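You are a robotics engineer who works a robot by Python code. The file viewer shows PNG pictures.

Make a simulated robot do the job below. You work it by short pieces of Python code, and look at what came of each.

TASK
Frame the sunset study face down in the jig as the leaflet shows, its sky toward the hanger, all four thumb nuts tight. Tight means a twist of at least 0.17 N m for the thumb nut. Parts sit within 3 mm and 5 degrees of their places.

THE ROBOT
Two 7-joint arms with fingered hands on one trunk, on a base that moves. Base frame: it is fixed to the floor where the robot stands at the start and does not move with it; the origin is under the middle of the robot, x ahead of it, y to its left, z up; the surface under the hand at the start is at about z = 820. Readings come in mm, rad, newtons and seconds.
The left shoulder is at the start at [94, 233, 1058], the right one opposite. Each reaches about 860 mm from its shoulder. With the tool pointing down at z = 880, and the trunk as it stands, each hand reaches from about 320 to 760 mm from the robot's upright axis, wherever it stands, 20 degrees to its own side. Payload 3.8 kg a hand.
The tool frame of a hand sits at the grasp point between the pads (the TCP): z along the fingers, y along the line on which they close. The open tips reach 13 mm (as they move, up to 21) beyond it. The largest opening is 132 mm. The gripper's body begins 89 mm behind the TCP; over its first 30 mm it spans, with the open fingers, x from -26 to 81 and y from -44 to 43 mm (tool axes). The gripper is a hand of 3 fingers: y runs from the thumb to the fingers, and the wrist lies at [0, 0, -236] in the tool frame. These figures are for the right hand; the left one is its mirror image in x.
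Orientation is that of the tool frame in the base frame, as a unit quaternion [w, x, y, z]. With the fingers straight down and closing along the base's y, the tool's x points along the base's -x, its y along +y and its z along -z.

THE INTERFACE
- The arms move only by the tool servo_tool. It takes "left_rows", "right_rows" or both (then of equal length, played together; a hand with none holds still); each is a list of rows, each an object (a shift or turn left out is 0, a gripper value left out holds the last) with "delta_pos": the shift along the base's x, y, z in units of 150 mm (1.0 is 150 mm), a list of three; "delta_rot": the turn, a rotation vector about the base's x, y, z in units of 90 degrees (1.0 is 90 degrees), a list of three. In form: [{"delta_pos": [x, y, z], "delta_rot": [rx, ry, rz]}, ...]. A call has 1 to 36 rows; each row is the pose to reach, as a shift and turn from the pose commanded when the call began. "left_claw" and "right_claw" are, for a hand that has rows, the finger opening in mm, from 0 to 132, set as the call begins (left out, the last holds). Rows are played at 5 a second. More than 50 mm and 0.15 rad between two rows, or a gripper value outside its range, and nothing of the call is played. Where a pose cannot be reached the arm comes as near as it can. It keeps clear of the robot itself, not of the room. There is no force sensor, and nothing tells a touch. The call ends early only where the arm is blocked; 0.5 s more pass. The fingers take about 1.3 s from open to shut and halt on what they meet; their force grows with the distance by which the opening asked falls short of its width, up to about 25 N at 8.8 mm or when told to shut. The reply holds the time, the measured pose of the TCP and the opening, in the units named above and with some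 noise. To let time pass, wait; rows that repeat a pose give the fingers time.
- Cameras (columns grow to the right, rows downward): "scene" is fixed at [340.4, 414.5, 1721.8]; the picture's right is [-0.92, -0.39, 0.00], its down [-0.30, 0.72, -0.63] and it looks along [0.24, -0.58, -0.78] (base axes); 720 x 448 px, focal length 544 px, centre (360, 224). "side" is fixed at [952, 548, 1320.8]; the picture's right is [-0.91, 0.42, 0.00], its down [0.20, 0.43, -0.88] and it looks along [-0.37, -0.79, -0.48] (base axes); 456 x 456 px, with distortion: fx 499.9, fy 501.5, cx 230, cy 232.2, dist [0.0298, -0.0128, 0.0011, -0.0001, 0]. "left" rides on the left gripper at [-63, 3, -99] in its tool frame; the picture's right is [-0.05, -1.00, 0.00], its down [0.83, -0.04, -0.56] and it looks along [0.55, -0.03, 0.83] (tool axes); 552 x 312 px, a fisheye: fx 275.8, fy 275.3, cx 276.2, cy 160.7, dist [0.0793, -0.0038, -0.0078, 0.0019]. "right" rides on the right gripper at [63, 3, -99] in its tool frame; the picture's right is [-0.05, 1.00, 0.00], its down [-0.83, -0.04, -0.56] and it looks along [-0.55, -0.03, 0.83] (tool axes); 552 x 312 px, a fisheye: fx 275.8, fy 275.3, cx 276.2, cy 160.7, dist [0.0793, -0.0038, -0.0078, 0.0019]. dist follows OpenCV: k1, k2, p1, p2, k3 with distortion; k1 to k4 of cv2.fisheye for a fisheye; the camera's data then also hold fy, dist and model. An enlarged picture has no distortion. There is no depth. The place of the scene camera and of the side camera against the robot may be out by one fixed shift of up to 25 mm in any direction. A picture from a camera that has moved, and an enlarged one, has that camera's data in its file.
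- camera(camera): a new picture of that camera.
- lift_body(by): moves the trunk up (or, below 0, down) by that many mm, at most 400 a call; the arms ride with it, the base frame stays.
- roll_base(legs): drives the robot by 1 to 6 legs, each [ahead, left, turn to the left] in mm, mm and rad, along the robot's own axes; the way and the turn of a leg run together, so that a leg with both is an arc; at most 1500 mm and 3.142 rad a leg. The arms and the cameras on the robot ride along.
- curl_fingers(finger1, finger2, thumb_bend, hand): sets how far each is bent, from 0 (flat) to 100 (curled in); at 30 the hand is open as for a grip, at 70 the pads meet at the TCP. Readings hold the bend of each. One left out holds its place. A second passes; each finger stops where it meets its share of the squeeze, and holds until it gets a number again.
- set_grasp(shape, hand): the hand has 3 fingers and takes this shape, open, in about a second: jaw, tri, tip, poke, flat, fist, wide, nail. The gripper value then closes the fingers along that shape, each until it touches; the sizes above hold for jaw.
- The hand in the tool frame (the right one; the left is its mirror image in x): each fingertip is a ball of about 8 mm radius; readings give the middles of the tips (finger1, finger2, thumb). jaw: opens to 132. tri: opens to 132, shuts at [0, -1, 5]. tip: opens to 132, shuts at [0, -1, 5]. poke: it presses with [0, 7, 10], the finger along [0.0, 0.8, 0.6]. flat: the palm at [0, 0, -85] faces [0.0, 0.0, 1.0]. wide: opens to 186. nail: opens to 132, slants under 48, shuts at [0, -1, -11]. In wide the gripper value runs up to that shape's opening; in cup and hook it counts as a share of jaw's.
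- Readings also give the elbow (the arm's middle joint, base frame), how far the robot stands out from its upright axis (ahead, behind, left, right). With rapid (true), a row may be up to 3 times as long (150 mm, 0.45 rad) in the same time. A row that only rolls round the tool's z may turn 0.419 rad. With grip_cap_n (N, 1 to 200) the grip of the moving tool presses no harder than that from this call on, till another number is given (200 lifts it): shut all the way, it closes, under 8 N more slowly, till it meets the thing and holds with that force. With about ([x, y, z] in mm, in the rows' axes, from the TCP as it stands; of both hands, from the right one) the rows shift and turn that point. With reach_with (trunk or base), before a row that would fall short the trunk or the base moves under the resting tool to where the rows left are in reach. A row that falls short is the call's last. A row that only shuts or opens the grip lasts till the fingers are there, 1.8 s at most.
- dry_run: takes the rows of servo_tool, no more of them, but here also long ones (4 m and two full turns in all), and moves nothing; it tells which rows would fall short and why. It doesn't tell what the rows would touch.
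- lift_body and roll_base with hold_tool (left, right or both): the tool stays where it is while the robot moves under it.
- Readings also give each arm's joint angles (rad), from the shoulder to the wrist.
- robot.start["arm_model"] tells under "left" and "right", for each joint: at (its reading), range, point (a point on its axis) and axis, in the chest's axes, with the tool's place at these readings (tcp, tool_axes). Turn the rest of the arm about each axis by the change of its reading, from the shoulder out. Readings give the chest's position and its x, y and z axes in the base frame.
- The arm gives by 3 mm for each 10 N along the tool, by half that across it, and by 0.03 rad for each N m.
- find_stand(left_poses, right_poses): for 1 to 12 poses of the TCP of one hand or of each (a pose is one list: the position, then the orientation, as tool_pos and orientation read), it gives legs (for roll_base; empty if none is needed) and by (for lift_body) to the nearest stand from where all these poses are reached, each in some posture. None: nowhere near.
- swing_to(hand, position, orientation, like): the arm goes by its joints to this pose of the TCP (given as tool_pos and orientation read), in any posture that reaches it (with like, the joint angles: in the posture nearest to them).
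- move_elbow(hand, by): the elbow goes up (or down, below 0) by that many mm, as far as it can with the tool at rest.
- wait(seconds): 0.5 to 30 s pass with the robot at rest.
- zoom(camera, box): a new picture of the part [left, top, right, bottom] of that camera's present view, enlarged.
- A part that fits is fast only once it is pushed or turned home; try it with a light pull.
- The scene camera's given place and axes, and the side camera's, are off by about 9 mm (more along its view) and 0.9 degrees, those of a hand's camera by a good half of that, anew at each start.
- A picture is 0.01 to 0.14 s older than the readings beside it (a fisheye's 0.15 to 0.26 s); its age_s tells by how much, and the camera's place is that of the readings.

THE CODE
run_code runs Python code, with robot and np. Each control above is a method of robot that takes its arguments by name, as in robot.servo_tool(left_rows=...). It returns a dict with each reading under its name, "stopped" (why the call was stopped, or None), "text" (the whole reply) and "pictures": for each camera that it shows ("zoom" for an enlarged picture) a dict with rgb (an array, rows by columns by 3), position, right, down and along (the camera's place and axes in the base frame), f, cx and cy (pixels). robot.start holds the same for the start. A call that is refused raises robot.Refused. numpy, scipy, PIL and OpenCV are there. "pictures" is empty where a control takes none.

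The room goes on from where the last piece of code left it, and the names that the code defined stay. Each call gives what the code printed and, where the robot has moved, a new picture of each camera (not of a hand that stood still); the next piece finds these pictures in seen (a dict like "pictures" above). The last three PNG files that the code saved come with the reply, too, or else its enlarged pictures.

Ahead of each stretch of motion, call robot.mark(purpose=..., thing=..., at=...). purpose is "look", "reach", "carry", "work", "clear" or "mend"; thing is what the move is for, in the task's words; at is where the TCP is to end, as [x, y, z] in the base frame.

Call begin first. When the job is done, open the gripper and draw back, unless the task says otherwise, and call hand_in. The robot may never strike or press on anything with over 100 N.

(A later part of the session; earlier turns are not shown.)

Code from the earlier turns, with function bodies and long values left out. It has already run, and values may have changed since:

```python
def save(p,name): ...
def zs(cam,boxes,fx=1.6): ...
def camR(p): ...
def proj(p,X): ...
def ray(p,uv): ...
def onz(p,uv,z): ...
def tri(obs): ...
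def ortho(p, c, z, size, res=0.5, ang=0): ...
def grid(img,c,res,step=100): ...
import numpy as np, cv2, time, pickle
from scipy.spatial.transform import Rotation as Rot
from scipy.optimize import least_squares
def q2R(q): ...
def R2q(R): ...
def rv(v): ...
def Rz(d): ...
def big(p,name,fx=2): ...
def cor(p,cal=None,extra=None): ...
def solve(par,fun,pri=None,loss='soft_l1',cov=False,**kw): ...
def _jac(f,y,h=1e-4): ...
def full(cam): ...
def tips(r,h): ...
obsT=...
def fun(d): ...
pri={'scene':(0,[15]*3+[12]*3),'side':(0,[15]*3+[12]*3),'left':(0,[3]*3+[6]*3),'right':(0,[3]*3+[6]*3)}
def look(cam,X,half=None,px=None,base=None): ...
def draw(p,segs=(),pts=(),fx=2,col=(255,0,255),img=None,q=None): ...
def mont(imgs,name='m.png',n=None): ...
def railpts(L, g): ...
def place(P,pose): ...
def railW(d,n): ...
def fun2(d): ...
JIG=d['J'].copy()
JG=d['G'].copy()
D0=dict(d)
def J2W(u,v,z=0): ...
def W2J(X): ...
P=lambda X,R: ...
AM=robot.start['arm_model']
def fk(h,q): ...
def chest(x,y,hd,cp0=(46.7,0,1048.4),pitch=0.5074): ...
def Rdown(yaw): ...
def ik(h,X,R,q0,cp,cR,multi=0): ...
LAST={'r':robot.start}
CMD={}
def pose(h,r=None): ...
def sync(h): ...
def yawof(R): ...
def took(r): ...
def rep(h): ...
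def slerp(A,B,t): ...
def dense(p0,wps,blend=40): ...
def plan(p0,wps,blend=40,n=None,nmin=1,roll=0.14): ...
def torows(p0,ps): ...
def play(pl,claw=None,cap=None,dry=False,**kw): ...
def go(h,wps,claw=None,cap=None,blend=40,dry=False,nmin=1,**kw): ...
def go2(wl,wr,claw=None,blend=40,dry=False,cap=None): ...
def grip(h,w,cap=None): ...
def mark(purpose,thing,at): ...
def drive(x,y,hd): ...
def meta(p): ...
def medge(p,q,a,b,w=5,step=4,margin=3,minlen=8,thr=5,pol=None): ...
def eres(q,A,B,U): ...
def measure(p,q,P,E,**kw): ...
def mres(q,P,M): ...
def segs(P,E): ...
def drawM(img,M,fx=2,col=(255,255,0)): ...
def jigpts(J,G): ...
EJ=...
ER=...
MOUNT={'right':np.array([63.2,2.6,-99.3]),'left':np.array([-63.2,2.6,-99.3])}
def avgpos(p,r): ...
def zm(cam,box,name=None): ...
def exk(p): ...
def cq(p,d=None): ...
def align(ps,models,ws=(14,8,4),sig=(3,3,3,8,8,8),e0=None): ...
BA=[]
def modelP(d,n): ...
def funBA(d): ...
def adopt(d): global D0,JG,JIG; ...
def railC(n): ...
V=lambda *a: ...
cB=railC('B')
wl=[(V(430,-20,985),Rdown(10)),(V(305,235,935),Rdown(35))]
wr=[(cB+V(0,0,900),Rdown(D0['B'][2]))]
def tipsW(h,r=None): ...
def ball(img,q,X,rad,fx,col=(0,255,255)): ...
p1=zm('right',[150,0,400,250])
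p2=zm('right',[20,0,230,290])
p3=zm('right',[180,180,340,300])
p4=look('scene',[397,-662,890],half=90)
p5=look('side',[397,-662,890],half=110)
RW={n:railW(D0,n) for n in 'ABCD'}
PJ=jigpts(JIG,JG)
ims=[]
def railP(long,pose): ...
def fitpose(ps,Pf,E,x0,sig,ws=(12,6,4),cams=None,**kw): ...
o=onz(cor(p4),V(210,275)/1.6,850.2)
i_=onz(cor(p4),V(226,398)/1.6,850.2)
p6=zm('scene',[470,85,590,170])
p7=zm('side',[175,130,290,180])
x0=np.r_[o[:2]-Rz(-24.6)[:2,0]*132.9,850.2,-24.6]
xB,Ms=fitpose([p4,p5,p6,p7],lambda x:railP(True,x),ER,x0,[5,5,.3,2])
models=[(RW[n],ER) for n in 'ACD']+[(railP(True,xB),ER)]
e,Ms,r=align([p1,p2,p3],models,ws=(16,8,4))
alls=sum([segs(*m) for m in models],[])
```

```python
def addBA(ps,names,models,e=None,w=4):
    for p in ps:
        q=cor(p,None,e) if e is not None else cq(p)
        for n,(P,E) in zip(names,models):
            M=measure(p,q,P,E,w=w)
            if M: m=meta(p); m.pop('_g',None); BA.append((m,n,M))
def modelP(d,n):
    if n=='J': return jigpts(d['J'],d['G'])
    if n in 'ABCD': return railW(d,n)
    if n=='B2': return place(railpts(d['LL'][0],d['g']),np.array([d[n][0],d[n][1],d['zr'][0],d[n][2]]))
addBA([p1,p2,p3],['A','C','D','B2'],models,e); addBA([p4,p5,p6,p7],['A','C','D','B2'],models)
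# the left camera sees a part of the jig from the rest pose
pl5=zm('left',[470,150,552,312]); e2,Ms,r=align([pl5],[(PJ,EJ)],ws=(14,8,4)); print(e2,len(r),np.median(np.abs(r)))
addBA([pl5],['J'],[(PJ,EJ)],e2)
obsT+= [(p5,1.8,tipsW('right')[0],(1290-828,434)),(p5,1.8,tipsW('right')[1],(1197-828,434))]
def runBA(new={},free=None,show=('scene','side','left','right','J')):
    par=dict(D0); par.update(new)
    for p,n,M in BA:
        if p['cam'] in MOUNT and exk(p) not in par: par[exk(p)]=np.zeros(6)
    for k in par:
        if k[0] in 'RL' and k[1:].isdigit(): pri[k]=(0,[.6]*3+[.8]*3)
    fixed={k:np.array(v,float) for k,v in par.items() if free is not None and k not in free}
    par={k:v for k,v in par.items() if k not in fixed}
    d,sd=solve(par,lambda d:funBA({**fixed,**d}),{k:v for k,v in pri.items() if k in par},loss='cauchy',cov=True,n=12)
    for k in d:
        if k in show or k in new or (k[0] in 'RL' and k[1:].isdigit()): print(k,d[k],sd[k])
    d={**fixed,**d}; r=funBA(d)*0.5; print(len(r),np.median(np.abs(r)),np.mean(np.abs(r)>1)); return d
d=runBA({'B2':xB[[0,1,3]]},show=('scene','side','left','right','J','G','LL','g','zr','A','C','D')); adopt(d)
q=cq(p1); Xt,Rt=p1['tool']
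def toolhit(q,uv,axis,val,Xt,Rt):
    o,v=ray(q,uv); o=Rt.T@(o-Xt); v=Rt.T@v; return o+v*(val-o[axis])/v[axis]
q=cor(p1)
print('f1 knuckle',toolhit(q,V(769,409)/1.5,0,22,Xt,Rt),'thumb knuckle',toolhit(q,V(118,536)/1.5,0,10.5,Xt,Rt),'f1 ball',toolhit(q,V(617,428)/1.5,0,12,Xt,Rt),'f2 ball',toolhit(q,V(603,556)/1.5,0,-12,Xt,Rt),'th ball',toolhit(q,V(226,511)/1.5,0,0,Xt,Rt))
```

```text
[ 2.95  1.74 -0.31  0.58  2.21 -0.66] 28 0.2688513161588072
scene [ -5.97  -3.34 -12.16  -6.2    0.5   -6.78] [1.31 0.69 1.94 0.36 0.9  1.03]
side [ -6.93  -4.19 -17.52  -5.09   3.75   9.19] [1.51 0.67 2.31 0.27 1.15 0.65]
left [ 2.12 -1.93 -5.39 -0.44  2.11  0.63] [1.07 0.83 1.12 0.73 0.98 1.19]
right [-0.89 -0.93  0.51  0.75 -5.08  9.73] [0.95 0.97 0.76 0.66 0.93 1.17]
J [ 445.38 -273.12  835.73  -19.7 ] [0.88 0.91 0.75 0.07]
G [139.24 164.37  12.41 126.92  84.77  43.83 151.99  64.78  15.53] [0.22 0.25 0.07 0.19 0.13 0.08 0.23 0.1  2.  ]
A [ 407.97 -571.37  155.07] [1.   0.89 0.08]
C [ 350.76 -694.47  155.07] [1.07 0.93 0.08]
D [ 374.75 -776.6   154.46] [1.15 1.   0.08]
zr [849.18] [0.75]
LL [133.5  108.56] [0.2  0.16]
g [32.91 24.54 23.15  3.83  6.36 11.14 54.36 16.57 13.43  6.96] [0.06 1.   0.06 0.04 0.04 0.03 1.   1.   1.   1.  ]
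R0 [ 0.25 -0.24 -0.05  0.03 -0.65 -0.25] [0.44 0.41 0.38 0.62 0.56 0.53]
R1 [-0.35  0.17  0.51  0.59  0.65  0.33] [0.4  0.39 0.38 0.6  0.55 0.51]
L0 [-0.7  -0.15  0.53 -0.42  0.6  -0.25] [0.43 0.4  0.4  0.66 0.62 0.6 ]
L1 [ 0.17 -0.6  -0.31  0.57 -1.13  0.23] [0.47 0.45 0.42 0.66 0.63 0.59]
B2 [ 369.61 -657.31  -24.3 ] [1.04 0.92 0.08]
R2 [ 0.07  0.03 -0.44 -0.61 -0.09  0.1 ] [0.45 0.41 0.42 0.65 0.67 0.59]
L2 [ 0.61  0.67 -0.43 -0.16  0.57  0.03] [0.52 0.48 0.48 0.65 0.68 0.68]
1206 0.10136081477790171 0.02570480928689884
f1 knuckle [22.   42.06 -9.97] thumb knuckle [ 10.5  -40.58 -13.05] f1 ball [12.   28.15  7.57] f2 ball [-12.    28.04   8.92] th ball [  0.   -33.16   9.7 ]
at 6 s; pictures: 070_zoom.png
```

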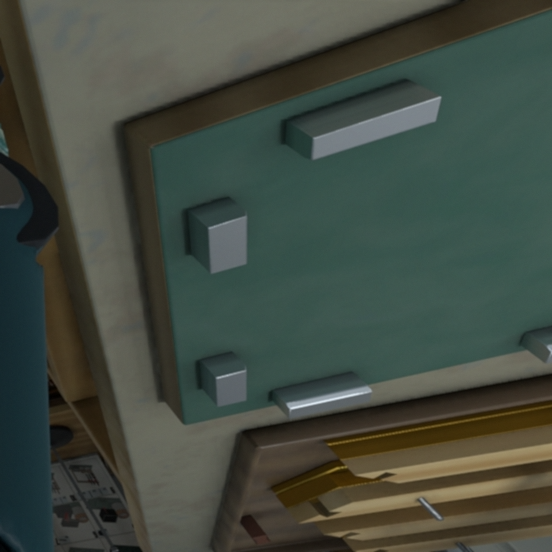

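```python
pri['LL']=([134.05,109.05],[.06,.06]); pri['G']=([140,165,12.4,127.5,85,44,152.5,65,15.5],[.1,.1,1,.3,.2,.2,.3,.2,2])
obsH=[(meta(p1),1.5,np.array(LAST['r']['right_fingertips'][i]),uv) for i,uv in enumerate([(617,428),(603,556),(226,511)])]
_funBA=funBA
def funBA(d):
    r=[_funBA(d)]
    for p,s,T,uv in obsH:
        Xt,Rt=p['tool']; r.append((proj(cor(p,d),Xt+Rt@T)[0]*s-uv)/7)
    return np.concatenate(r)
d=runBA({},show=('scene','side','left','right','J','G','LL','g','zr','A','C','D','B2')); adopt(d)
print(funBA(d)[-6:])
q=cor(p1)
print('f1 knuckle',toolhit(q,V(769,409)/1.5,0,22,Xt,Rt),'thumb knuckle',toolhit(q,V(118,536)/1.5,0,10.5,Xt,Rt),'f1 ball',toolhit(q,V(617,428)/1.5,0,12,Xt,Rt),'f2 ball',toolhit(q,V(603,556)/1.5,0,-12,Xt,Rt),'th ball',toolhit(q,V(226,511)/1.5,0,0,Xt,Rt))
print(railC('B2'))
```

```text
scene [ -8.23  -3.05 -17.82  -6.23  -0.19  -7.16] [1.05 0.68 0.95 0.35 0.83 0.94]
side [ -7.85  -3.41 -24.43  -5.18   3.28   8.93] [1.41 0.64 1.   0.26 1.05 0.6 ]
left [-0.1  -3.18 -7.84 -0.47  2.49 -0.01] [0.79 0.7  0.78 0.72 0.93 1.1 ]
right [ 0.12  0.71 -0.06  0.52 -4.76  9.21] [0.62 0.57 0.74 0.66 0.89 1.1 ]
J [ 447.17 -271.47  836.1   -19.66] [0.51 0.64 0.69 0.07]
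G [139.9  165.02  12.5  127.45  85.1   44.   152.59  65.06  15.5 ] [0.06 0.07 0.07 0.07 0.06 0.05 0.08 0.04 2.  ]
A [ 409.83 -570.9   155.1 ] [0.58 0.63 0.07]
C [ 352.47 -694.51  155.1 ] [0.67 0.63 0.07]
D [ 376.61 -776.96  154.48] [0.73 0.64 0.07]
zr [849.67] [0.69]
LL [134.05 109.02] [0.04 0.04]
g [33.04 24.54 23.25  3.84  6.39 11.18 54.36 16.57 13.43  6.96] [0.04 1.   0.04 0.04 0.04 0.03 1.   1.   1.   1.  ]
R0 [ 0.53 -0.2  -0.18  0.06 -0.62 -0.3 ] [0.37 0.39 0.37 0.62 0.56 0.53]
R1 [-0.84  0.07  0.3   0.59  0.52  0.32] [0.36 0.37 0.36 0.6  0.55 0.51]
L0 [-1.12 -0.02  0.46 -0.44  0.46 -0.19] [0.4  0.4  0.4  0.66 0.62 0.6 ]
L1 [ 0.53 -0.32 -0.18  0.39 -1.11  0.36] [0.42 0.43 0.41 0.66 0.63 0.59]
B2 [ 371.36 -657.2   -24.26] [0.64 0.63 0.07]
R2 [-0.03  0.08 -0.02 -0.62 -0.06  0.15] [0.42 0.37 0.37 0.65 0.67 0.59]
L2 [ 0.59  0.21 -0.59  0.05  0.7  -0.16] [0.49 0.46 0.47 0.65 0.67 0.68]
1212 0.10215356588685665 0.0297029702970297
[ 1.32 -0.75  1.19  0.3   0.06  1.04]
f1 knuckle [ 22.    41.99 -13.67] thumb knuckle [ 10.5  -38.69 -16.27] f1 ball [12.   28.58  3.92] f2 ball [-12.    28.66   5.96] th ball [  0.   -31.54   6.37]
[ 378.15 -642.14    0.  ]
at 6 s; pictures: none, as the robot has not moved
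```

```python
cB=railC('B2'); yB=D0['B2'][2]; RB=Rdown(yB); g=cB-RB[:,1]*0.8+V(0,0,847.3)
mark('reach','long rail',g)
r=go('right',[(g+V(0,0,24),RB),(g,RB,0.3)],claw=40,blend=12); rep('right')
r=grip('right',0); rep('right')
```

```text
right t 6.9 pos [ 377.3 -643.1  847.2] err [-0.52 -0.23 -0.1 ] rot err mrad [ 1. -6. -6.] yaw -24.6 w 38.9 
   tips [[11.9, 27.4, 6.7], [-11.8, 27.5, 6.0], [-0.3, -28.9, 3.5]] q [-0.136, 2.302, 0.379, 1.827, -1.04, 1.08, 2.314] chest [19.1, -206.3, 1047.7]
right t 8.1 pos [ 377.  -643.5  846. ] err [-0.82 -0.63 -1.3 ] rot err mrad [-3.  3.  4.] yaw -24.0 w 28.9 
   tips [[11.9, 22.3, 4.8], [-11.8, 22.4, 4.9], [-0.2, -22.3, 2.8]] q [-0.145, 2.309, 0.38, 1.824, -1.035, 1.082, 2.302] chest [19.3, -206.6, 1047.6]
at 8 s; pictures: scene, right, side
```

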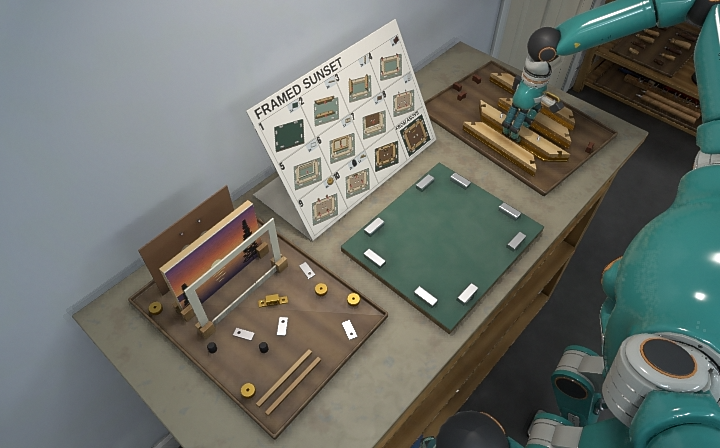

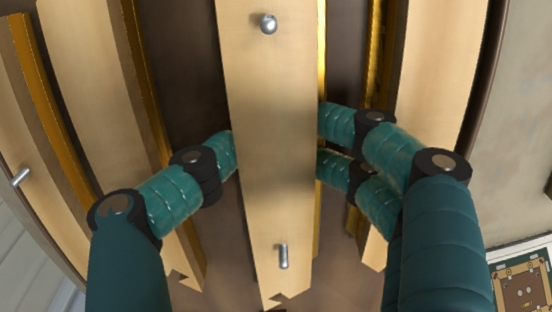

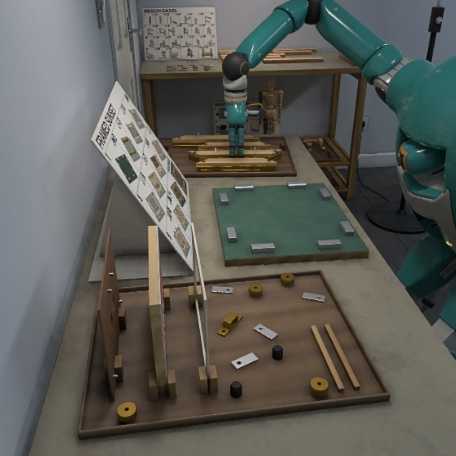

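```python
def J2W(u,v,z=0): return Rz(JIG[3])@np.array([u,v,z],float)+np.array([JIG[0],JIG[1],0])
def W2J(X): return Rz(-JIG[3])@(np.array(X,float)-np.array([JIG[0],JIG[1],0]))
yJ=JIG[3]; X0=CMD['right'][0]
tgt=J2W(109.5-16.5-2.5,0,876)
w=[(X0+V(0,0,60),RB,0.7),(J2W(45,-190,915),Rdown(yJ+48)),(tgt+V(0,0,30),Rdown(yJ+90)),(tgt,Rdown(yJ+90),0.5)]
r=go('right',w,dry=True)
if 'short' not in r['text']:
    mark('carry','long rail',tgt); r=go('right',w); rep('right')
```

```text
DRY 16 rows: right hand would fall short: row 10, 11, 12, 13, 14, 15, 16 (row 10: joint 2 at its end (1 is at the shoulder); short by 20.0 mm and 0.087 rad; another posture of the arm reaches the last pose; with reach_with the robot looks for a place from which the rows are in reach)
right fingertips at the last pose, as now bent (base frame): [[508.0, -306.0, 870.0], [516.0, -284.0, 870.0], [554.0, -310.0, 872.0]]
at 8 s; pictures: scene, side
```

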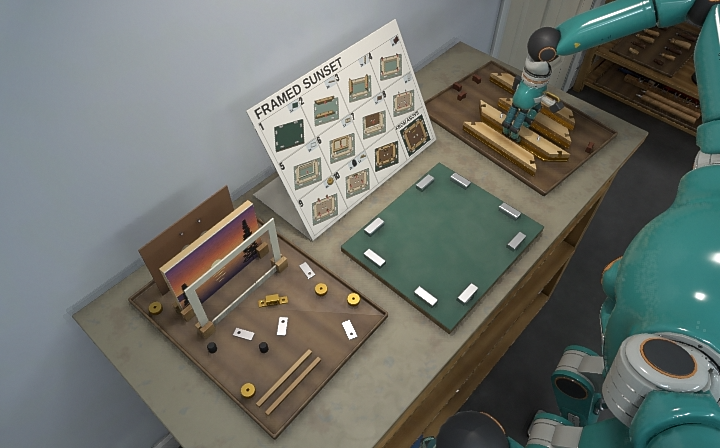

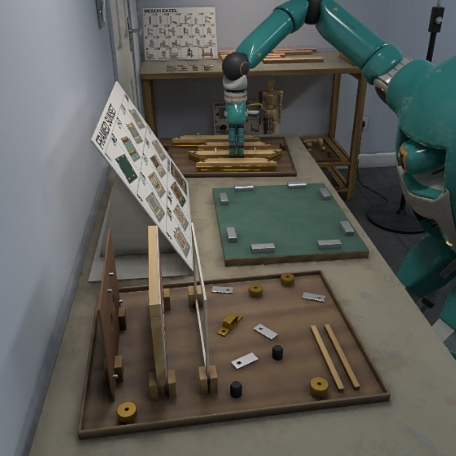

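```python
def chestnow():
    r=LAST['r']; return np.array(r['chest position'],float),np.array(r['chest axes'],float).T
cp,cR=chestnow(); qn=np.array(LAST['r']['right_joint angles'])
t,Rr,_,_=fk('right',qn); print(cR@t+cp, CMD['right'][0])
def near(h,X,R,q0,wt=2.0):
    cp,cR=chestnow(); lo,hi=np.array(AM[h]['range']).T; Xc=cR.T@(np.array(X)-cp); Rc=cR.T@R; q0=np.array(q0,float)
    def f(q):
        t,Rr,_,_=fk(h,q); return np.r_[t-Xc,300*Rot.from_matrix(Rr@Rc.T).as_rotvec(),wt*(q-q0)]
    s=least_squares(f,np.clip(q0,lo+1e-3,hi-1e-3),bounds=(lo,hi)); return s.x,np.linalg.norm(s.fun[:6]),cR@fk(h,s.x)[3][3]+cp
def swingsim(h,qa,qb,n=8):
    cp,cR=chestnow()
    for s in np.linspace(0,1,n+1):
        t,Rr,_,pt=fk(h,qa+(qb-qa)*s); X=cR@t+cp; R=cR@Rr
        print('  %.2f'%s,W2J(X).round(),'tilt %.0f'%np.degrees(np.arccos(-R[2,2])),'yaw %.0f'%yawof(R),'ends',W2J(X+134*R[:,0]).round(),W2J(X-134*R[:,0]).round(),'elbow',(cR@pt[3]+cp).round())
qa,e,el=near('right',X0+V(0,0,90),RB,qn); print(qa,e,el)
for lk in ([1.9,0.9,-1.0,1.2,1.0,1.5,1.0],[1.9,0.9,1.0,1.2,-1.0,1.5,1.0],[1.3,0.7,1.0,1.2,-1.0,1.5,1.0],[2.3,0.7,-1.0,1.2,-1.0,1.5,1.0]):
    qb,e,el=near('right',tgt+V(0,0,70),Rdown(yJ+90),lk); print(qb,e,el)
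    if e<1: swingsim('right',qa,qb)
```

```text
[ 376.8  -642.71  844.14] [ 377.82 -642.87  847.3 ]
[ 0.08  2.27  0.41  1.75 -0.97  1.36  2.28] 0.007633190226666113 [  88.55 -702.83 1220.12]
[ 2.67  0.64 -2.08  1.26 -0.77  1.31  1.07] 0.0326565768595778 [ 299.64 -480.84 1239.18]
  0.00 [  60. -373.  937.] tilt 0 yaw -24 ends [ -74. -362.  937.] [ 193. -384.  937.] elbow [  89. -703. 1220.]
  0.12 [  70. -415.  932.] tilt 12 yaw -27 ends [ -63. -399.  930.] [ 203. -432.  935.] elbow [  49. -739. 1177.]
  0.25 [  82. -407.  900.] tilt 25 yaw -23 ends [ -52. -399.  899.] [ 216. -415.  901.] elbow [  48. -762. 1116.]
  0.38 [  97. -346.  867.] tilt 36 yaw -13 ends [ -36. -361.  864.] [ 230. -332.  870.] elbow [  87. -766. 1062.]
  0.50 [ 105. -251.  850.] tilt 42 yaw 1 ends [ -20. -297.  839.] [ 230. -204.  861.] elbow [ 154. -746. 1034.]
  0.62 [  97. -149.  853.] tilt 42 yaw 18 ends [  -7. -230.  832.] [201. -67. 875.] elbow [ 229. -703. 1044.]
  0.75 [ 80. -66. 868.] tilt 35 yaw 38 ends [   9. -177.  840.] [151.  44. 896.] elbow [ 289. -639. 1089.]
  0.88 [ 73. -18. 894.] tilt 20 yaw 57 ends [  41. -146.  872.] [105. 111. 915.] elbow [ 316. -563. 1160.]
  1.00 [ 91.  -0. 946.] tilt 0 yaw 70 ends [  91. -134.  946.] [ 91. 134. 946.] elbow [ 300. -481. 1239.]
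[ 2.01  0.56 -0.83  1.26 -1.74  2.01  1.29] 0.03063202786717646 [ 350.29 -505.8  1061.06]
  0.00 [  60. -373.  937.] tilt 0 yaw -24 ends [ -74. -362.  937.] [ 193. -384.  937.] elbow [  89. -703. 1220.]
  0.12 [  73. -427.  946.] tilt 7 yaw -24 ends [ -60. -416.  938.] [ 206. -439.  953.] elbow [  51. -739. 1175.]
  0.25 [  84. -449.  924.] tilt 13 yaw -21 ends [ -50. -445.  915.] [ 217. -453.  934.] elbow [  44. -763. 1114.]
  0.38 [ 100. -430.  890.] tilt 19 yaw -14 ends [ -33. -443.  880.] [ 233. -417.  901.] elbow [  69. -769. 1052.]
  0.50 [ 119. -371.  862.] tilt 23 yaw -2 ends [  -8. -411.  849.] [ 247. -332.  874.] elbow [ 122. -755. 1002.]
  0.62 [ 135. -284.  852.] tilt 24 yaw 13 ends [  23. -356.  835.] [ 246. -212.  869.] elbow [ 191. -720.  977.]
  0.75 [ 137. -184.  866.] tilt 21 yaw 32 ends [  54. -287.  846.] [220. -81. 886.] elbow [ 261. -664.  980.]
  0.88 [122. -86. 899.] tilt 13 yaw 52 ends [  79. -212.  883.] [165.  40. 916.] elbow [ 319. -591. 1011.]
  1.00 [ 91.  -0. 946.] tilt 0 yaw 70 ends [  91. -134.  946.] [ 91. 134. 946.] elbow [ 350. -506. 1061.]
[ 2.01  0.56 -0.83  1.26 -1.74  2.01  1.29] 0.038162668920304454 [ 350.29 -505.8  1061.05]
  0.00 [  60. -373.  937.] tilt 0 yaw -24 ends [ -74. -362.  937.] [ 193. -384.  937.] elbow [  89. -703. 1220.]
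  0.12 [  73. -427.  946.] tilt 7 yaw -24 ends [ -60. -416.  938.] [ 206. -439.  953.] elbow [  51. -739. 1175.]
  0.25 [  84. -449.  924.] tilt 13 yaw -21 ends [ -50. -445.  915.] [ 217. -453.  934.] elbow [  44. -763. 1114.]
  0.38 [ 100. -430.  890.] tilt 19 yaw -14 ends [ -33. -443.  880.] [ 233. -417.  901.] elbow [  69. -769. 1052.]
  0.50 [ 119. -371.  862.] tilt 23 yaw -2 ends [  -8. -411.  849.] [ 247. -332.  874.] elbow [ 122. -755. 1002.]
  0.62 [ 135. -284.  852.] tilt 24 yaw 13 ends [  23. -356.  835.] [ 246. -212.  869.] elbow [ 191. -720.  977.]
  0.75 [ 137. -184.  866.] tilt 21 yaw 32 ends [  54. -287.  846.] [220. -81. 886.] elbow [ 261. -664.  980.]
  0.88 [122. -86. 899.] tilt 13 yaw 52 ends [  79. -212.  883.] [165.  40. 916.] elbow [ 319. -591. 1011.]
  1.00 [ 91.  -0. 946.] tilt 0 yaw 70 ends [  91. -134.  946.] [ 91. 134. 946.] elbow [ 350. -506. 1061.]
[ 2.28  0.7  -1.37  1.27 -1.32  1.67  1.28] 0.008820035466209542 [ 333.93 -522.5  1145.2 ]
  0.00 [  60. -373.  937.] tilt 0 yaw -24 ends [ -74. -362.  937.] [ 193. -384.  937.] elbow [  89. -703. 1220.]
  0.12 [  72. -422.  942.] tilt 9 yaw -26 ends [ -61. -408.  936.] [ 206. -436.  948.] elbow [  51. -737. 1179.]
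  0.25 [  84. -433.  919.] tilt 17 yaw -23 ends [ -49. -425.  912.] [ 218. -440.  926.] elbow [  45. -760. 1123.]
  0.38 [ 101. -400.  886.] tilt 25 yaw -15 ends [ -32. -410.  878.] [ 234. -389.  894.] elbow [  73. -768. 1068.]
  0.50 [ 118. -329.  864.] tilt 30 yaw -3 ends [  -9. -368.  851.] [ 246. -290.  876.] elbow [ 128. -756. 1028.]
  0.62 [ 127. -237.  860.] tilt 31 yaw 14 ends [  16. -310.  841.] [ 238. -164.  880.] elbow [ 198. -723. 1016.]
  0.75 [ 122. -142.  876.] tilt 26 yaw 33 ends [  42. -246.  851.] [202. -38. 900.] elbow [ 265. -670. 1036.]
  0.88 [107. -61. 905.] tilt 16 yaw 53 ends [  67. -187.  885.] [147.  66. 925.] elbow [ 315. -601. 1082.]
  1.00 [ 91.  -0. 946.] tilt 0 yaw 70 ends [  91. -134.  946.] [ 91. 134. 946.] elbow [ 334. -523. 1145.]
at 8 s; pictures: none, as the robot has not moved
```

```python
def swingstat(h,qa,qb,half=134):
    cp,cR=chestnow(); zs=[];ts=[];lf=[]
    for s in np.linspace(0,1,13):
        t,Rr,_,pt=fk(h,qa+(qb-qa)*s); X=cR@t+cp; R=cR@Rr; E=[W2J(X+k*half*R[:,0]) for k in (-1,-.5,0,.5,1)]
        zs.append(min(e[2] for e in E)); ts.append(np.degrees(np.arccos(-R[2,2]))); lf.append(min((190+0.6*(e[2]-20-825)-e[0]) if e[1]>-260 else 200 for e in E))
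    return min(zs),max(ts),min(lf)
res=[]
for S in ((60,-372,950),(0,-340,950),(-40,-330,950),(-60,-300,950)):
    qa,e,el=near('right',J2W(*S),RB,qn); print(S,qa,e)
    for E in ((-40,-200,950,5),(0,-150,950,25),(-60,-260,950,-10),(40,-80,950,45)):
        for lk in ([1.0,1.0,0,1.8,-1.3,1.8,1.8],[1.5,1.0,-0.6,1.8,-1.3,1.7,1.8],[2.0,1.0,-1.2,1.8,-1.2,1.5,1.8]):
            qb,e,el=near('right',J2W(*E[:3]),Rdown(E[3]),lk)
            if e<1: res.append((np.round(swingstat('right',qa,qb)).tolist(),S,E,np.round(qb,2).tolist()))
for r in sorted(res,key=lambda r:-r[0][0])[:14]: print(r)
print([r for r in res if r[1][0]==60])
```

```text
(60, -372, 950) [ 0.1   2.28  0.42  1.73 -0.96  1.39  2.28] 0.007996710190763975
(0, -340, 950) [ 0.24  2.17  0.44  2.   -1.03  1.45  2.52] 0.02328766298654447
(-40, -330, 950) [ 0.24  2.04  0.58  2.14 -1.07  1.55  2.68] 0.031178773365368336
(-60, -300, 950) [ 0.31  2.15  0.52  2.22 -0.99  1.45  2.75] 0.02945488249074414
([939.0, 6.0, 177.0], (-60, -300, 950), (-60, -260, 950, -10), [1.64, 1.5, -0.57, 2.29, -1.17, 1.87, 2.88])
([939.0, 7.0, 176.0], (-60, -300, 950), (-60, -260, 950, -10), [2.12, 1.65, -1.17, 2.31, -1.13, 1.65, 2.79])
([937.0, 6.0, 177.0], (-60, -300, 950), (-60, -260, 950, -10), [1.51, 1.38, -0.37, 2.28, -1.2, 2.01, 2.94])
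([936.0, 6.0, 174.0], (-40, -330, 950), (-60, -260, 950, -10), [1.64, 1.5, -0.57, 2.29, -1.17, 1.87, 2.88])
([936.0, 7.0, 174.0], (-40, -330, 950), (-60, -260, 950, -10), [2.12, 1.65, -1.17, 2.31, -1.13, 1.65, 2.79])
([934.0, 8.0, 170.0], (0, -340, 950), (-60, -260, 950, -10), [2.12, 1.65, -1.17, 2.31, -1.13, 1.65, 2.79])
([933.0, 7.0, 171.0], (0, -340, 950), (-60, -260, 950, -10), [1.64, 1.5, -0.57, 2.29, -1.17, 1.87, 2.88])
([933.0, 6.0, 174.0], (-40, -330, 950), (-60, -260, 950, -10), [1.51, 1.38, -0.37, 2.28, -1.2, 2.01, 2.94])
([932.0, 13.0, 147.0], (-60, -300, 950), (-40, -200, 950, 5), [2.17, 1.42, -1.2, 2.19, -1.17, 1.66, 2.64])
([932.0, 17.0, 118.0], (-60, -300, 950), (0, -150, 950, 25), [2.17, 1.22, -1.22, 1.99, -1.24, 1.68, 2.28])
([930.0, 10.0, 148.0], (-60, -300, 950), (-40, -200, 950, 5), [1.76, 1.24, -0.67, 2.18, -1.26, 1.94, 2.75])
([929.0, 10.0, 164.0], (60, -372, 950), (-60, -260, 950, -10), [2.12, 1.65, -1.17, 2.31, -1.13, 1.65, 2.79])
([928.0, 7.0, 172.0], (0, -340, 950), (-60, -260, 950, -10), [1.51, 1.38, -0.37, 2.28, -1.2, 2.01, 2.94])
([928.0, 10.0, 148.0], (-60, -300, 950), (-40, -200, 950, 5), [1.71, 1.19, -0.59, 2.18, -1.28, 2.01, 2.77])
[([903.0, 14.0, 115.0], (60, -372, 950), (-40, -200, 950, 5), [1.71, 1.19, -0.59, 2.18, -1.28, 2.01, 2.77]), ([906.0, 13.0, 114.0], (60, -372, 950), (-40, -200, 950, 5), [1.76, 1.24, -0.67, 2.18, -1.26, 1.94, 2.75]), ([916.0, 15.0, 112.0], (60, -372, 950), (-40, -200, 950, 5), [2.17, 1.42, -1.2, 2.19, -1.17, 1.66, 2.64]), ([895.0, 16.0, 65.0], (60, -372, 950), (0, -150, 950, 25), [1.82, 1.05, -0.72, 1.98, -1.4, 2.01, 2.36]), ([895.0, 16.0, 65.0], (60, -372, 950), (0, -150, 950, 25), [1.82, 1.05, -0.73, 1.98, -1.39, 2.0, 2.36]), ([907.0, 19.0, 65.0], (60, -372, 950), (0, -150, 950, 25), [2.17, 1.22, -1.22, 1.99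, -1.24, 1.68, 2.28]), ([919.0, 10.0, 181.0], (60, -372, 950), (-60, -260, 950, -10), [1.51, 1.38, -0.37, 2.28, -1.2, 2.01, 2.94]), ([925.0, 9.0, 181.0], (60, -372, 950), (-60, -260, 950, -10), [1.64, 1.5, -0.57, 2.29, -1.17, 1.87, 2.88]), ([929.0, 10.0, 164.0], (60, -372, 950), (-60, -260, 950, -10), [2.12, 1.65, -1.17, 2.31, -1.13, 1.65, 2.79]), ([884.0, 20.0, 22.0], (60, -372, 950), (40, -80, 950, 45), [1.92, 0.84, -0.82, 1.7, -1.53, 2.01, 1.93]), ([884.0, 20.0, 22.0], (60, -372, 950), (40, -80, 950, 45), [1.92, 0.84, -0.82, 1.7, -1.53, 2.01, 1.93]), ([893.0, 24.0, 17.0], (60, -372, 950), (40, -80, 950, 45), [2.2, 0.98, -1.26, 1.71, -1.31, 1.7, 1.88])]
at 8 s; pictures: none, as the robot has not moved
```

```python
def swing(h,X,R,like=None):
    a=dict(hand=h,position=[float(x) for x in X],orientation=R2q(R))
    if like is not None: a['like']=[float(x) for x in like]
    r=took(robot.swing_to(**a)); CMD[h]=(np.array(X,float),R)
    if r.get('stopped'): sync(h)
    return r
mark('carry','long rail',tgt)
r=go('right',[(X0+V(0,0,60),RB,0.7),(J2W(5,-345,950),RB)]); rep('right')
qa=np.array(r['right_joint angles']); qb,e,el=near('right',J2W(0,-150,950),Rdown(25),[2.17,1.22,-1.22,1.99,-1.24,1.68,2.28]); st=swingstat('right',qa,qb); print(st)
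if r['right_grip_width']>27 and st[0]>905:
    r=swing('right',J2W(0,-150,950),Rdown(25),qb); rep('right')
    w=[(tgt+V(0,0,35),Rdown(yJ+90)),(tgt,Rdown(yJ+90),0.5)]
    r=go('right',w,dry=True)
    if 'short' not in r['text']: r=go('right',w); rep('right')
```

```text
right t 9.5 pos [ 336.1 -598.6  948.9] err [ 0.28 -0.55 -1.1 ] rot err mrad [-2.  0.  4.] yaw -24.0 w 28.9 
   tips [[11.9, 22.3, 4.8], [-11.8, 22.4, 4.9], [-0.2, -22.3, 2.8]] q [0.269, 2.187, 0.393, 1.979, -1.016, 1.433, 2.487] chest [18.6, -206.7, 1048.4]
(np.float64(917.9174321029222), np.float64(16.97638063098242), np.float64(84.7258930221821))
Traceback (most recent call last):
  File "code32", line 12, in <module>
    r=swing('right',J2W(0,-150,950),Rdown(25),qb); rep('right')
  File "code32", line 5, in swing
    r=took(robot.swing_to(**a)); CMD[h]=(np.array(X,float),R)
           ~~~~~~~~~~~~~~^^^^^
Refused: it found no way there; nothing moved
at 10 s; pictures: scene, right, side
```

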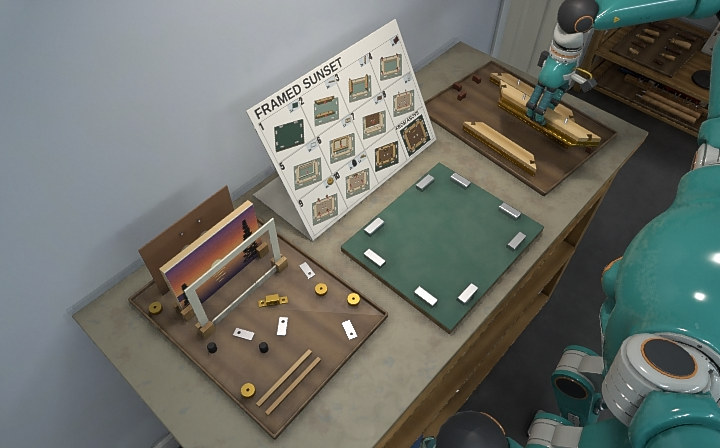

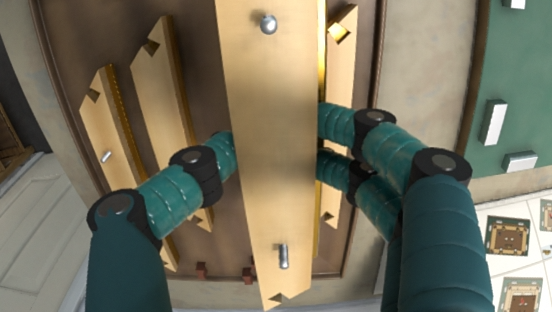

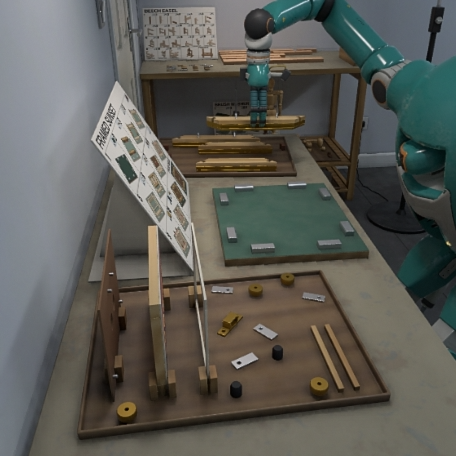

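```python
qa=np.array(LAST['r']['right_joint angles']); cands=[]
for E in ((0,-150,950,25),(-20,-200,950,10),(-40,-250,950,-5),(-30,-300,950,-15)):
    for lk in ([2.2,1.2,-1.3,2.0,-1.2,1.6,2.3],[1.7,1.2,-0.6,2.0,-1.3,1.9,2.4],[1.2,1.4,0,2.1,-1.1,1.9,2.5]):
        qb,e,el=near('right',J2W(*E[:3]),Rdown(E[3]),lk); st=swingstat('right',qa,qb)
        if e<1 and st[0]>905: cands.append((E,qb,st))
for E,qb,st in cands:
    try:
        r=swing('right',J2W(*E[:3]),Rdown(E[3]),qb); print('went',E,qb,np.round(st)); rep('right'); break
    except robot.Refused as ex: print(E,qb,np.round(st),ex)
```

```text
(0, -150, 950, 25) [ 2.23  1.24 -1.3   1.99 -1.22  1.64  2.26] [918.  18.  85.] it found no way there; nothing moved
(0, -150, 950, 25) [ 1.82  1.05 -0.73  1.97 -1.4   2.    2.36] [910.  14.  87.] it found no way there; nothing moved
(0, -150, 950, 25) [ 1.82  1.05 -0.72  1.97 -1.4   2.01  2.36] [910.  14.  87.] it found no way there; nothing moved
(-20, -200, 950, 10) [ 2.22  1.41 -1.3   2.13 -1.19  1.63  2.48] [922.  14. 109.] it found no way there; nothing moved
(-20, -200, 950, 10) [ 1.74  1.22 -0.66  2.11 -1.31  1.97  2.6 ] [918.  11. 116.] it found no way there; nothing moved
(-20, -200, 950, 10) [ 1.72  1.19 -0.61  2.11 -1.32  2.01  2.61] [916.  11. 116.] it found no way there; nothing moved
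(-40, -250, 950, -5) [ 2.22  1.6  -1.3   2.24 -1.16  1.63  2.67] [929.  10. 142.] it found no way there; nothing moved
(-40, -250, 950, -5) [ 1.66  1.43 -0.59  2.22 -1.23  1.91  2.78] [928.   8. 153.] it found no way there; nothing moved
(-40, -250, 950, -5) [ 1.56  1.34 -0.45  2.21 -1.25  2.01  2.82] [925.   8. 153.] it found no way there; nothing moved
(-30, -300, 950, -15) [ 2.19  1.75 -1.31  2.22 -1.17  1.65  2.67] [937.   6. 200.] it found no way there; nothing moved
(-30, -300, 950, -15) [ 1.56  1.63 -0.56  2.2  -1.2   1.83  2.75] [940.   4. 200.] it found no way there; nothing moved
(-30, -300, 950, -15) [ 1.36  1.47 -0.27  2.18 -1.26  2.01  2.81] [937.   5. 200.] it found no way there; nothing moved
at 10 s; pictures: scene, side
```

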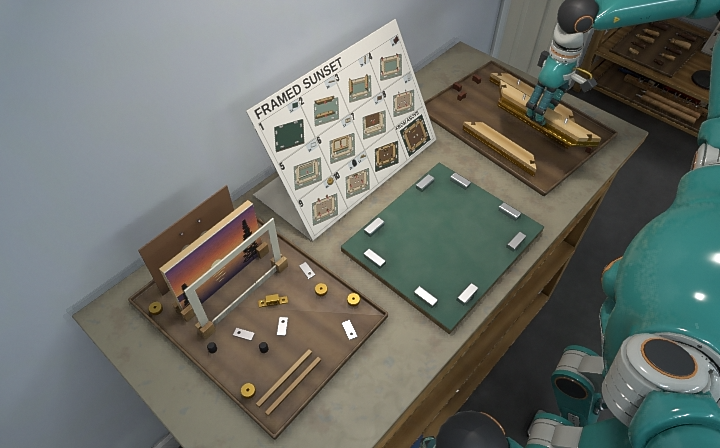

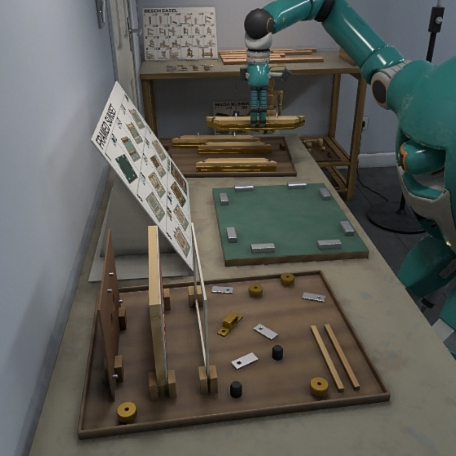

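```python
import io,contextlib
def dry(h,w,blend=40):
    with contextlib.redirect_stdout(io.StringIO()): r=go(h,w,dry=True,blend=blend)
    return r['text'].split('\n')[0][:170]
end=[(tgt+V(0,0,35),Rdown(yJ+90)),(tgt,Rdown(yJ+90),0.5)]
for via in ([(J2W(-50,-340,950),Rdown(-15))],[(J2W(-80,-340,930),Rdown(-5))],[(J2W(-100,-300,920),Rdown(10))],[(J2W(-100,-250,910),Rdown(20))],[(J2W(-60,-370,950),Rdown(-10)),(J2W(-80,-200,920),Rdown(25))],[(J2W(-120,-350,950),Rdown(0)),(J2W(-80,-200,920),Rdown(25))],[(V(245,-592,1020),Rdown(0)),(J2W(-60,-200,960),Rdown(25))],[]):
    print([W2J(v[0]).round().tolist() for v in via],dry('right',via+end))
r=go('right',end,dry=True); print(r.keys())
```

```text
[[-50.0, -340.0, 950.0]] right hand would fall short: row 9, 10, 11, 12, 13, 14, 15 (row 9: joint 2 at its end (1 is at the shoulder); short by 34.0 mm and 0.14 rad; another posture of the arm re
[[-80.0, -340.0, 930.0]] right hand would fall short: row 9, 10, 11, 12, 13, 14, 15 (row 9: joint 2 at its end (1 is at the shoulder); short by 12.0 mm and 0.035 rad; another posture of the arm r
[[-100.0, -300.0, 920.0]] right hand would fall short: row 10, 11, 12, 13, 14, 15 (row 10: joint 2 at its end (1 is at the shoulder); short by 33.0 mm and 0.105 rad; another posture of the arm rea
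[[-100.0, -250.0, 910.0]] right hand would fall short: row 10, 11, 12, 13, 14, 15 (row 10: joint 2 at its end (1 is at the shoulder); short by 34.0 mm and 0.105 rad; another posture of the arm rea
[[-60.0, -370.0, 950.0], [-80.0, -200.0, 920.0]] right hand would fall short: row 9, 10, 11, 12, 13, 14, 15 (row 9: joint 2 at its end (1 is at the shoulder); short by 3.0 mm and 0.017 rad; another posture of the arm re
[[-120.0, -350.0, 950.0], [-80.0, -200.0, 920.0]] right hand would fall short: row 10, 11, 12, 13, 14, 15 (row 10: joint 2 at its end (1 is at the shoulder); short by 42.0 mm and 0.14 rad; another posture of the arm reac
[[-83.0, -370.0, 1020.0], [-60.0, -200.0, 960.0]] right hand would fall short: row 10, 11, 12, 13, 14, 15 (row 10: joint 2 at its end (1 is at the shoulder); short by 38.0 mm and 0.122 rad; another posture of the arm rea
[] right hand would fall short: row 7, 8, 9, 10, 11, 12, 13, 14 (row 7: joint 2 at its end (1 is at the shoulder); short by 12.0 mm and 0.052 rad; another posture of the arm
DRY 14 rows: right hand would fall short: row 7, 8, 9, 10, 11, 12, 13, 14 (row 7: joint 2 at its end (1 is at the shoulder); short by 12.0 mm and 0.052 rad; another posture of the arm reaches the last pose; with reach_with the robot looks for a place from which the rows are in reach)
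right fingertips at the last pose, as now bent (base frame): [[508.0, -306.0, 870.0], [516.0, -284.0, 870.0], [554.0, -310.0, 872.0]]
dict_keys(['stopped', 'text', 'right hand would fall short', 'right fingertips at the last pose, as now bent (base frame)', 'pictures'])
at 10 s; pictures: scene, side
```

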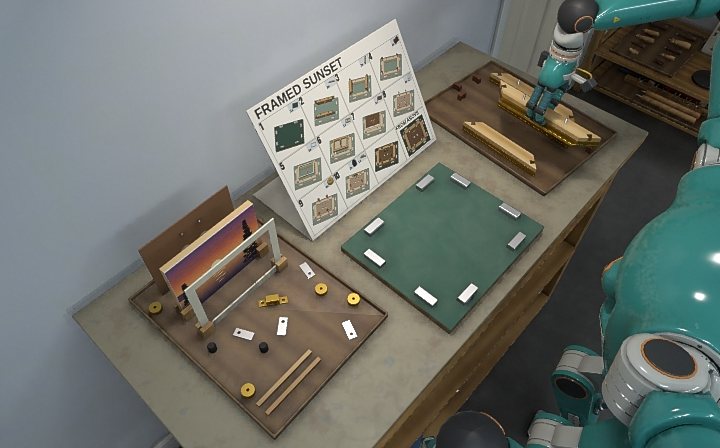

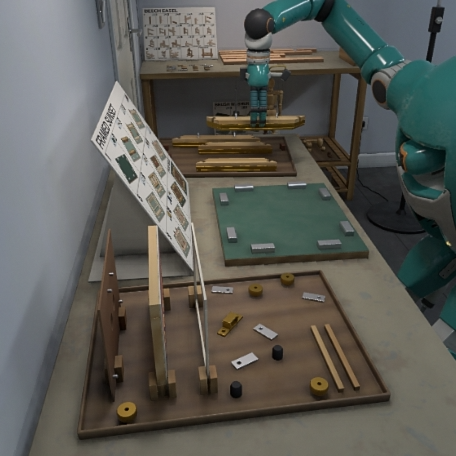

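```python
def selfmotion(h,X,R,q,sgn=-1,n=200):
    cp,cR=chestnow(); lo,hi=np.array(AM[h]['range']).T; Xc=cR.T@(np.array(X)-cp); Rc=cR.T@R; q=np.array(q,float); prev=None; out=[]
    for i in range(n):
        for _ in range(3):
            t,Rr,ax,pt=fk(h,q); J=np.vstack([np.cross(ax,t-pt).T/300,ax.T]); q=q+np.linalg.pinv(J)@np.r_[(Xc-t)/300,Rot.from_matrix(Rc@Rr.T).as_rotvec()]
        nv=np.linalg.svd(J)[2][-1]; dz=(cR@(np.cross(ax[:3],pt[3]-pt[:3]).T@nv[:3]))[2]
        if prev is None: nv=nv*np.sign(dz)*sgn
        elif nv@prev<0: nv=-nv
        prev=nv; out.append(np.r_[q,(cR@pt[3]+cp)[2]]); q=q+0.03*nv
        if (q<lo).any() or (q>hi).any(): break
    return np.array(out)
for P_,yw in (((5,-345,950),-24),((-30,-330,950),-15),((-50,-320,950),-10),((-70,-310,950),-5),((-90,-300,950),0),((-100,-270,950),10),((-120,-270,950),10)):
    q,e,el=near('right',J2W(*P_),Rdown(yw),qa); o=selfmotion('right',J2W(*P_),Rdown(yw),q); print(P_); print(o[np.linspace(0,len(o)-1,5).astype(int)][:,[0,1,2,3,5,6,7]])
```

```text
(5, -345, 950)
[[   0.27    2.19    0.39    1.98    1.43    2.48 1211.28]
 [  -0.05    2.09    0.79    1.96    1.54    2.54 1180.94]
 [  -0.41    2.06    1.18    1.94    1.6     2.57 1164.69]
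 [  -0.78    2.05    1.57    1.94    1.65    2.59 1152.52]
 [  -1.14    2.05    1.95    1.94    1.7     2.61 1140.29]]
(-30, -330, 950)
[[   0.34    2.12    0.42    2.11    1.48    2.46 1197.43]
 [  -0.      2.05    0.81    2.09    1.57    2.51 1173.82]
 [  -0.37    2.02    1.2     2.08    1.61    2.53 1161.7 ]
 [  -0.75    2.02    1.58    2.08    1.65    2.54 1152.62]
 [  -1.14    2.02    1.99    2.08    1.68    2.56 1142.86]]
(-50, -320, 950)
[[   0.37    2.1     0.45    2.19    1.5     2.45 1192.93]
 [   0.01    2.03    0.83    2.17    1.57    2.49 1172.11]
 [  -0.36    2.01    1.22    2.15    1.61    2.51 1161.29]
 [  -0.74    2.01    1.6     2.15    1.64    2.53 1153.06]
 [  -1.14    2.01    2.      2.16    1.68    2.54 1144.09]]
(-70, -310, 950)
[[   0.39    2.08    0.47    2.25    1.5     2.44 1191.  ]
 [   0.03    2.03    0.86    2.24    1.57    2.48 1171.94]
 [  -0.37    2.01    1.26    2.22    1.61    2.5  1161.29]
 [  -0.75    2.      1.64    2.22    1.64    2.51 1153.44]
 [  -1.15    2.01    2.05    2.23    1.67    2.53 1144.59]]
(-90, -300, 950)
[[   0.4     2.08    0.5     2.32    1.5     2.42 1191.99]
 [   0.04    2.03    0.89    2.3     1.56    2.46 1173.52]
 [  -0.36    2.01    1.29    2.29    1.6     2.48 1162.81]
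 [  -0.74    2.01    1.67    2.29    1.63    2.5  1154.74]
 [  -1.14    2.02    2.07    2.29    1.67    2.52 1145.44]]
(-100, -270, 950)
[[   0.33    2.22    0.57    2.33    1.37    2.29 1226.55]
 [  -0.02    2.13    0.95    2.32    1.48    2.36 1196.9 ]
 [  -0.38    2.1     1.33    2.31    1.55    2.4  1177.52]
 [  -0.76    2.1     1.71    2.31    1.61    2.44 1160.82]
 [  -1.15    2.12    2.12    2.32    1.68    2.47 1140.72]]
(-120, -270, 950)
[[   0.37    2.19    0.58    2.4     1.39    2.35 1220.65]
 [   0.02    2.11    0.96    2.38    1.49    2.41 1193.91]
 [  -0.37    2.08    1.36    2.37    1.55    2.46 1175.85]
 [  -0.75    2.08    1.74    2.37    1.61    2.49 1161.04]
 [  -1.14    2.1     2.14    2.38    1.67    2.52 1142.89]]
at 10 s; pictures: none, as the robot has not moved
```

```python
for P_ in ((-20,-380,950),(-40,-370,950),(-40,-400,950),(-60,-355,950),(-60,-380,950),(-80,-350,950),(-80,-380,950),(-100,-340,950),(-100,-380,950)):
    q,e,el=near('right',J2W(*P_),Rdown(-24),qa); o=selfmotion('right',J2W(*P_),Rdown(-24),q,n=120); print(P_, o[np.linspace(0,len(o)-1,4).astype(int)][:,[0,1,5,6,7]].round(2).tolist())
```

```text
(-20, -380, 950) [[0.78, 2.24, 1.38, 2.38, 1227.2], [1.45, 1.97, 1.64, 2.53, 1152.73], [2.19, 1.95, 1.67, 2.55, 1146.39], [2.95, 1.96, 1.69, 2.56, 1141.33]]
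(-40, -370, 950) [[0.84, 2.31, 1.33, 2.4, 1241.09], [1.49, 2.0, 1.62, 2.59, 1158.4], [2.21, 1.97, 1.67, 2.61, 1146.3], [2.95, 1.98, 1.71, 2.62, 1136.84]]
(-40, -400, 950) [[0.9, 2.41, 1.26, 2.24, 1259.82], [1.53, 2.1, 1.57, 2.45, 1171.92], [2.25, 2.05, 1.69, 2.51, 1141.42], [2.96, 2.07, 1.78, 2.54, 1115.84]]
(-60, -355, 950) [[0.88, 2.33, 1.31, 2.46, 1245.65], [1.51, 2.0, 1.61, 2.66, 1159.57], [2.23, 1.97, 1.66, 2.69, 1146.92], [2.95, 1.98, 1.7, 2.71, 1137.58]]
(-60, -380, 950) [[0.94, 2.43, 1.25, 2.31, 1262.83], [1.55, 2.1, 1.57, 2.54, 1172.21], [2.24, 2.05, 1.68, 2.6, 1142.74], [2.95, 2.06, 1.77, 2.63, 1118.54]]
(-80, -350, 950) [[0.34, 1.82, 1.76, 2.79, 1116.47], [0.51, 1.78, 1.8, 2.81, 1105.31], [0.69, 1.72, 1.87, 2.84, 1085.84], [0.84, 1.59, 2.0, 2.91, 1050.36]]
(-80, -380, 950) [[1.0, 2.49, 1.21, 2.29, 1272.02], [1.59, 2.16, 1.55, 2.55, 1178.89], [2.27, 2.09, 1.69, 2.62, 1139.85], [2.96, 2.11, 1.8, 2.67, 1107.39]]
(-100, -340, 950) [[0.35, 1.82, 1.76, 2.86, 1116.0], [0.53, 1.78, 1.8, 2.88, 1105.19], [0.7, 1.72, 1.86, 2.92, 1086.83], [0.86, 1.59, 1.99, 2.99, 1053.12]]
(-100, -380, 950) [[1.07, 2.55, 1.19, 2.27, 1278.15], [1.63, 2.22, 1.53, 2.55, 1184.04], [2.29, 2.14, 1.69, 2.64, 1136.51], [2.96, 2.16, 1.84, 2.71, 1096.93]]
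at 10 s; pictures: none, as the robot has not moved
```

```python
mark('carry','long rail',tgt)
r=go('right',[(J2W(-35,-378,950),RB)]); rep('right')
qa=np.array(r['right_joint angles']); o=selfmotion('right',CMD['right'][0],RB,qa,n=140); print(o[np.linspace(0,len(o)-1,7).astype(int)][:,[0,1,5,6,7]], r['right_elbow'])
print(dry('right',end))
```

```text
right t 10.5 pos [ 289.2 -615.2  949.8] err [ 2.15  0.46 -0.2 ] rot err mrad [0. 0. 4.] yaw -24.0 w 28.9 
   tips [[11.9, 22.3, 4.8], [-11.8, 22.4, 4.9], [-0.2, -22.3, 2.8]] q [0.51, 1.813, 0.408, 2.122, -1.189, 1.784, 2.627] chest [18.4, -206.7, 1048.5]
[[   0.51    1.8     1.8     2.63 1108.55]
 [   0.55    1.79    1.81    2.64 1104.29]
 [   0.62    1.76    1.84    2.65 1096.38]
 [   0.66    1.74    1.87    2.66 1089.95]
 [   0.72    1.7     1.91    2.68 1078.63]
 [   0.75    1.67    1.94    2.69 1070.16]
 [   0.8     1.62    1.99    2.71 1056.6 ]] [40.3, -765.2, 1110.6]
right hand would fall short: row 8, 9, 10, 11, 12, 13, 14 (row 8: joint 2 at its end (1 is at the shoulder); short by 26.0 mm and 0.087 rad; another posture of the arm re
at 11 s; pictures: scene, right, side
```

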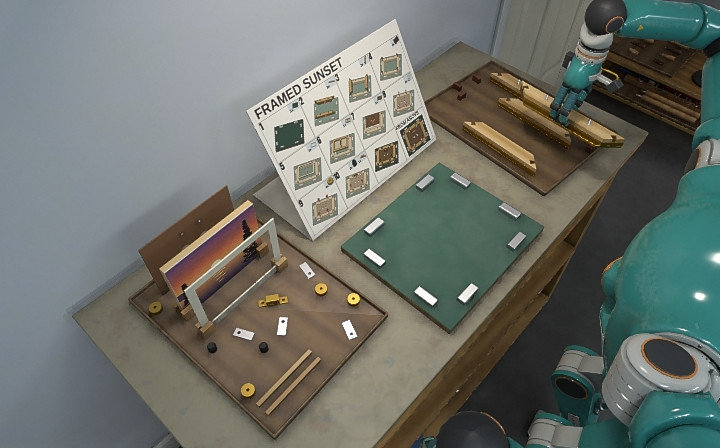

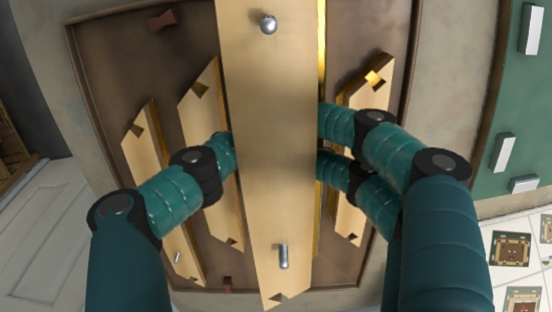

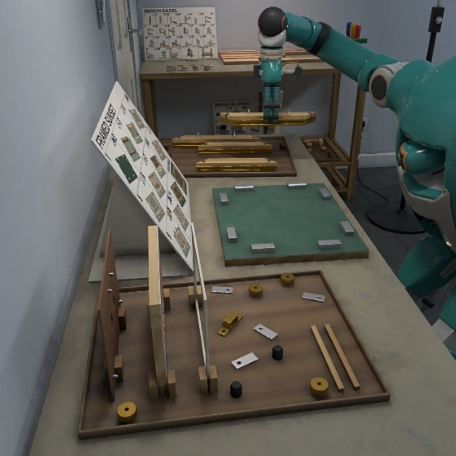

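```python
ok=None
for via in ([(J2W(-50,-300,910),Rdown(-10))],[(J2W(-70,-250,905),Rdown(5))],[(J2W(-60,-200,905),Rdown(20))]):
    t_=dry('right',via+end); print(t_[:90])
    if 'short' not in t_ and ok is None: ok=via
if ok is None:
    r=took(robot.move_elbow(hand='right',by=-45)); rep('right'); print(r['right_elbow'])
    for via in ([],[(J2W(-20,-250,915),Rdown(5))],[(J2W(-50,-300,910),Rdown(-10))],[(J2W(-70,-250,905),Rdown(5))],[(J2W(-60,-200,905),Rdown(20))]):
        t_=dry('right',via+end); print(t_[:90])
        if 'short' not in t_ and ok is None: ok=via
print(ok)
```

```text
right hand would fall short: row 8, 9, 10, 11, 12, 13, 14, 15 (row 8: joint 2 at its end (
right hand would fall short: row 9, 10, 11, 12, 13, 14, 15 (row 9: joint 2 at its end (1 i
right hand would fall short: row 9, 10, 11, 12, 13, 14, 15 (row 9: joint 2 at its end (1 i
right t 11.7 pos [ 289.  -615.1  950.1] err [1.95 0.56 0.1 ] rot err mrad [-2.  2.  4.] yaw -24.0 w 28.9 
   tips [[11.9, 22.3, 4.8], [-11.8, 22.4, 4.9], [-0.2, -22.3, 2.8]] q [0.799, 1.642, 0.237, 2.138, -1.251, 1.965, 2.698] chest [18.2, -206.6, 1048.9]
[62.8, -767.1, 1065.9]
every row is in reach
every row is in reach
every row is in reach
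every row is in reach
every row is in reach
[]
at 12 s; pictures: scene, side
```

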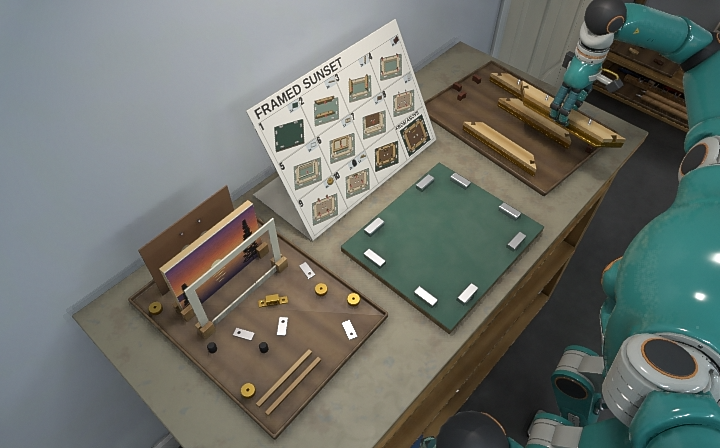

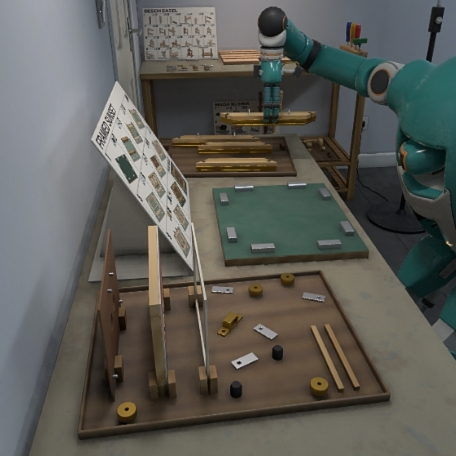

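```python
mark('carry','long rail',tgt)
r=go('right',end); rep('right'); print(r['right_elbow'])
```

```text
right t 15.1 pos [ 533.6 -303.5  874. ] err [ 1.2  -1.58 -2.  ] rot err mrad [-2. -1.  5.] yaw 70.6 w 28.9 
   tips [[11.9, 22.3, 4.8], [-11.8, 22.4, 4.9], [-0.2, -22.3, 2.8]] q [2.044, 0.661, -1.187, 1.332, -1.56, 1.698, 1.318] chest [18.5, -206.5, 1048.5]
[347.6, -529.8, 1070.1]
at 15 s; pictures: scene, right, side
```

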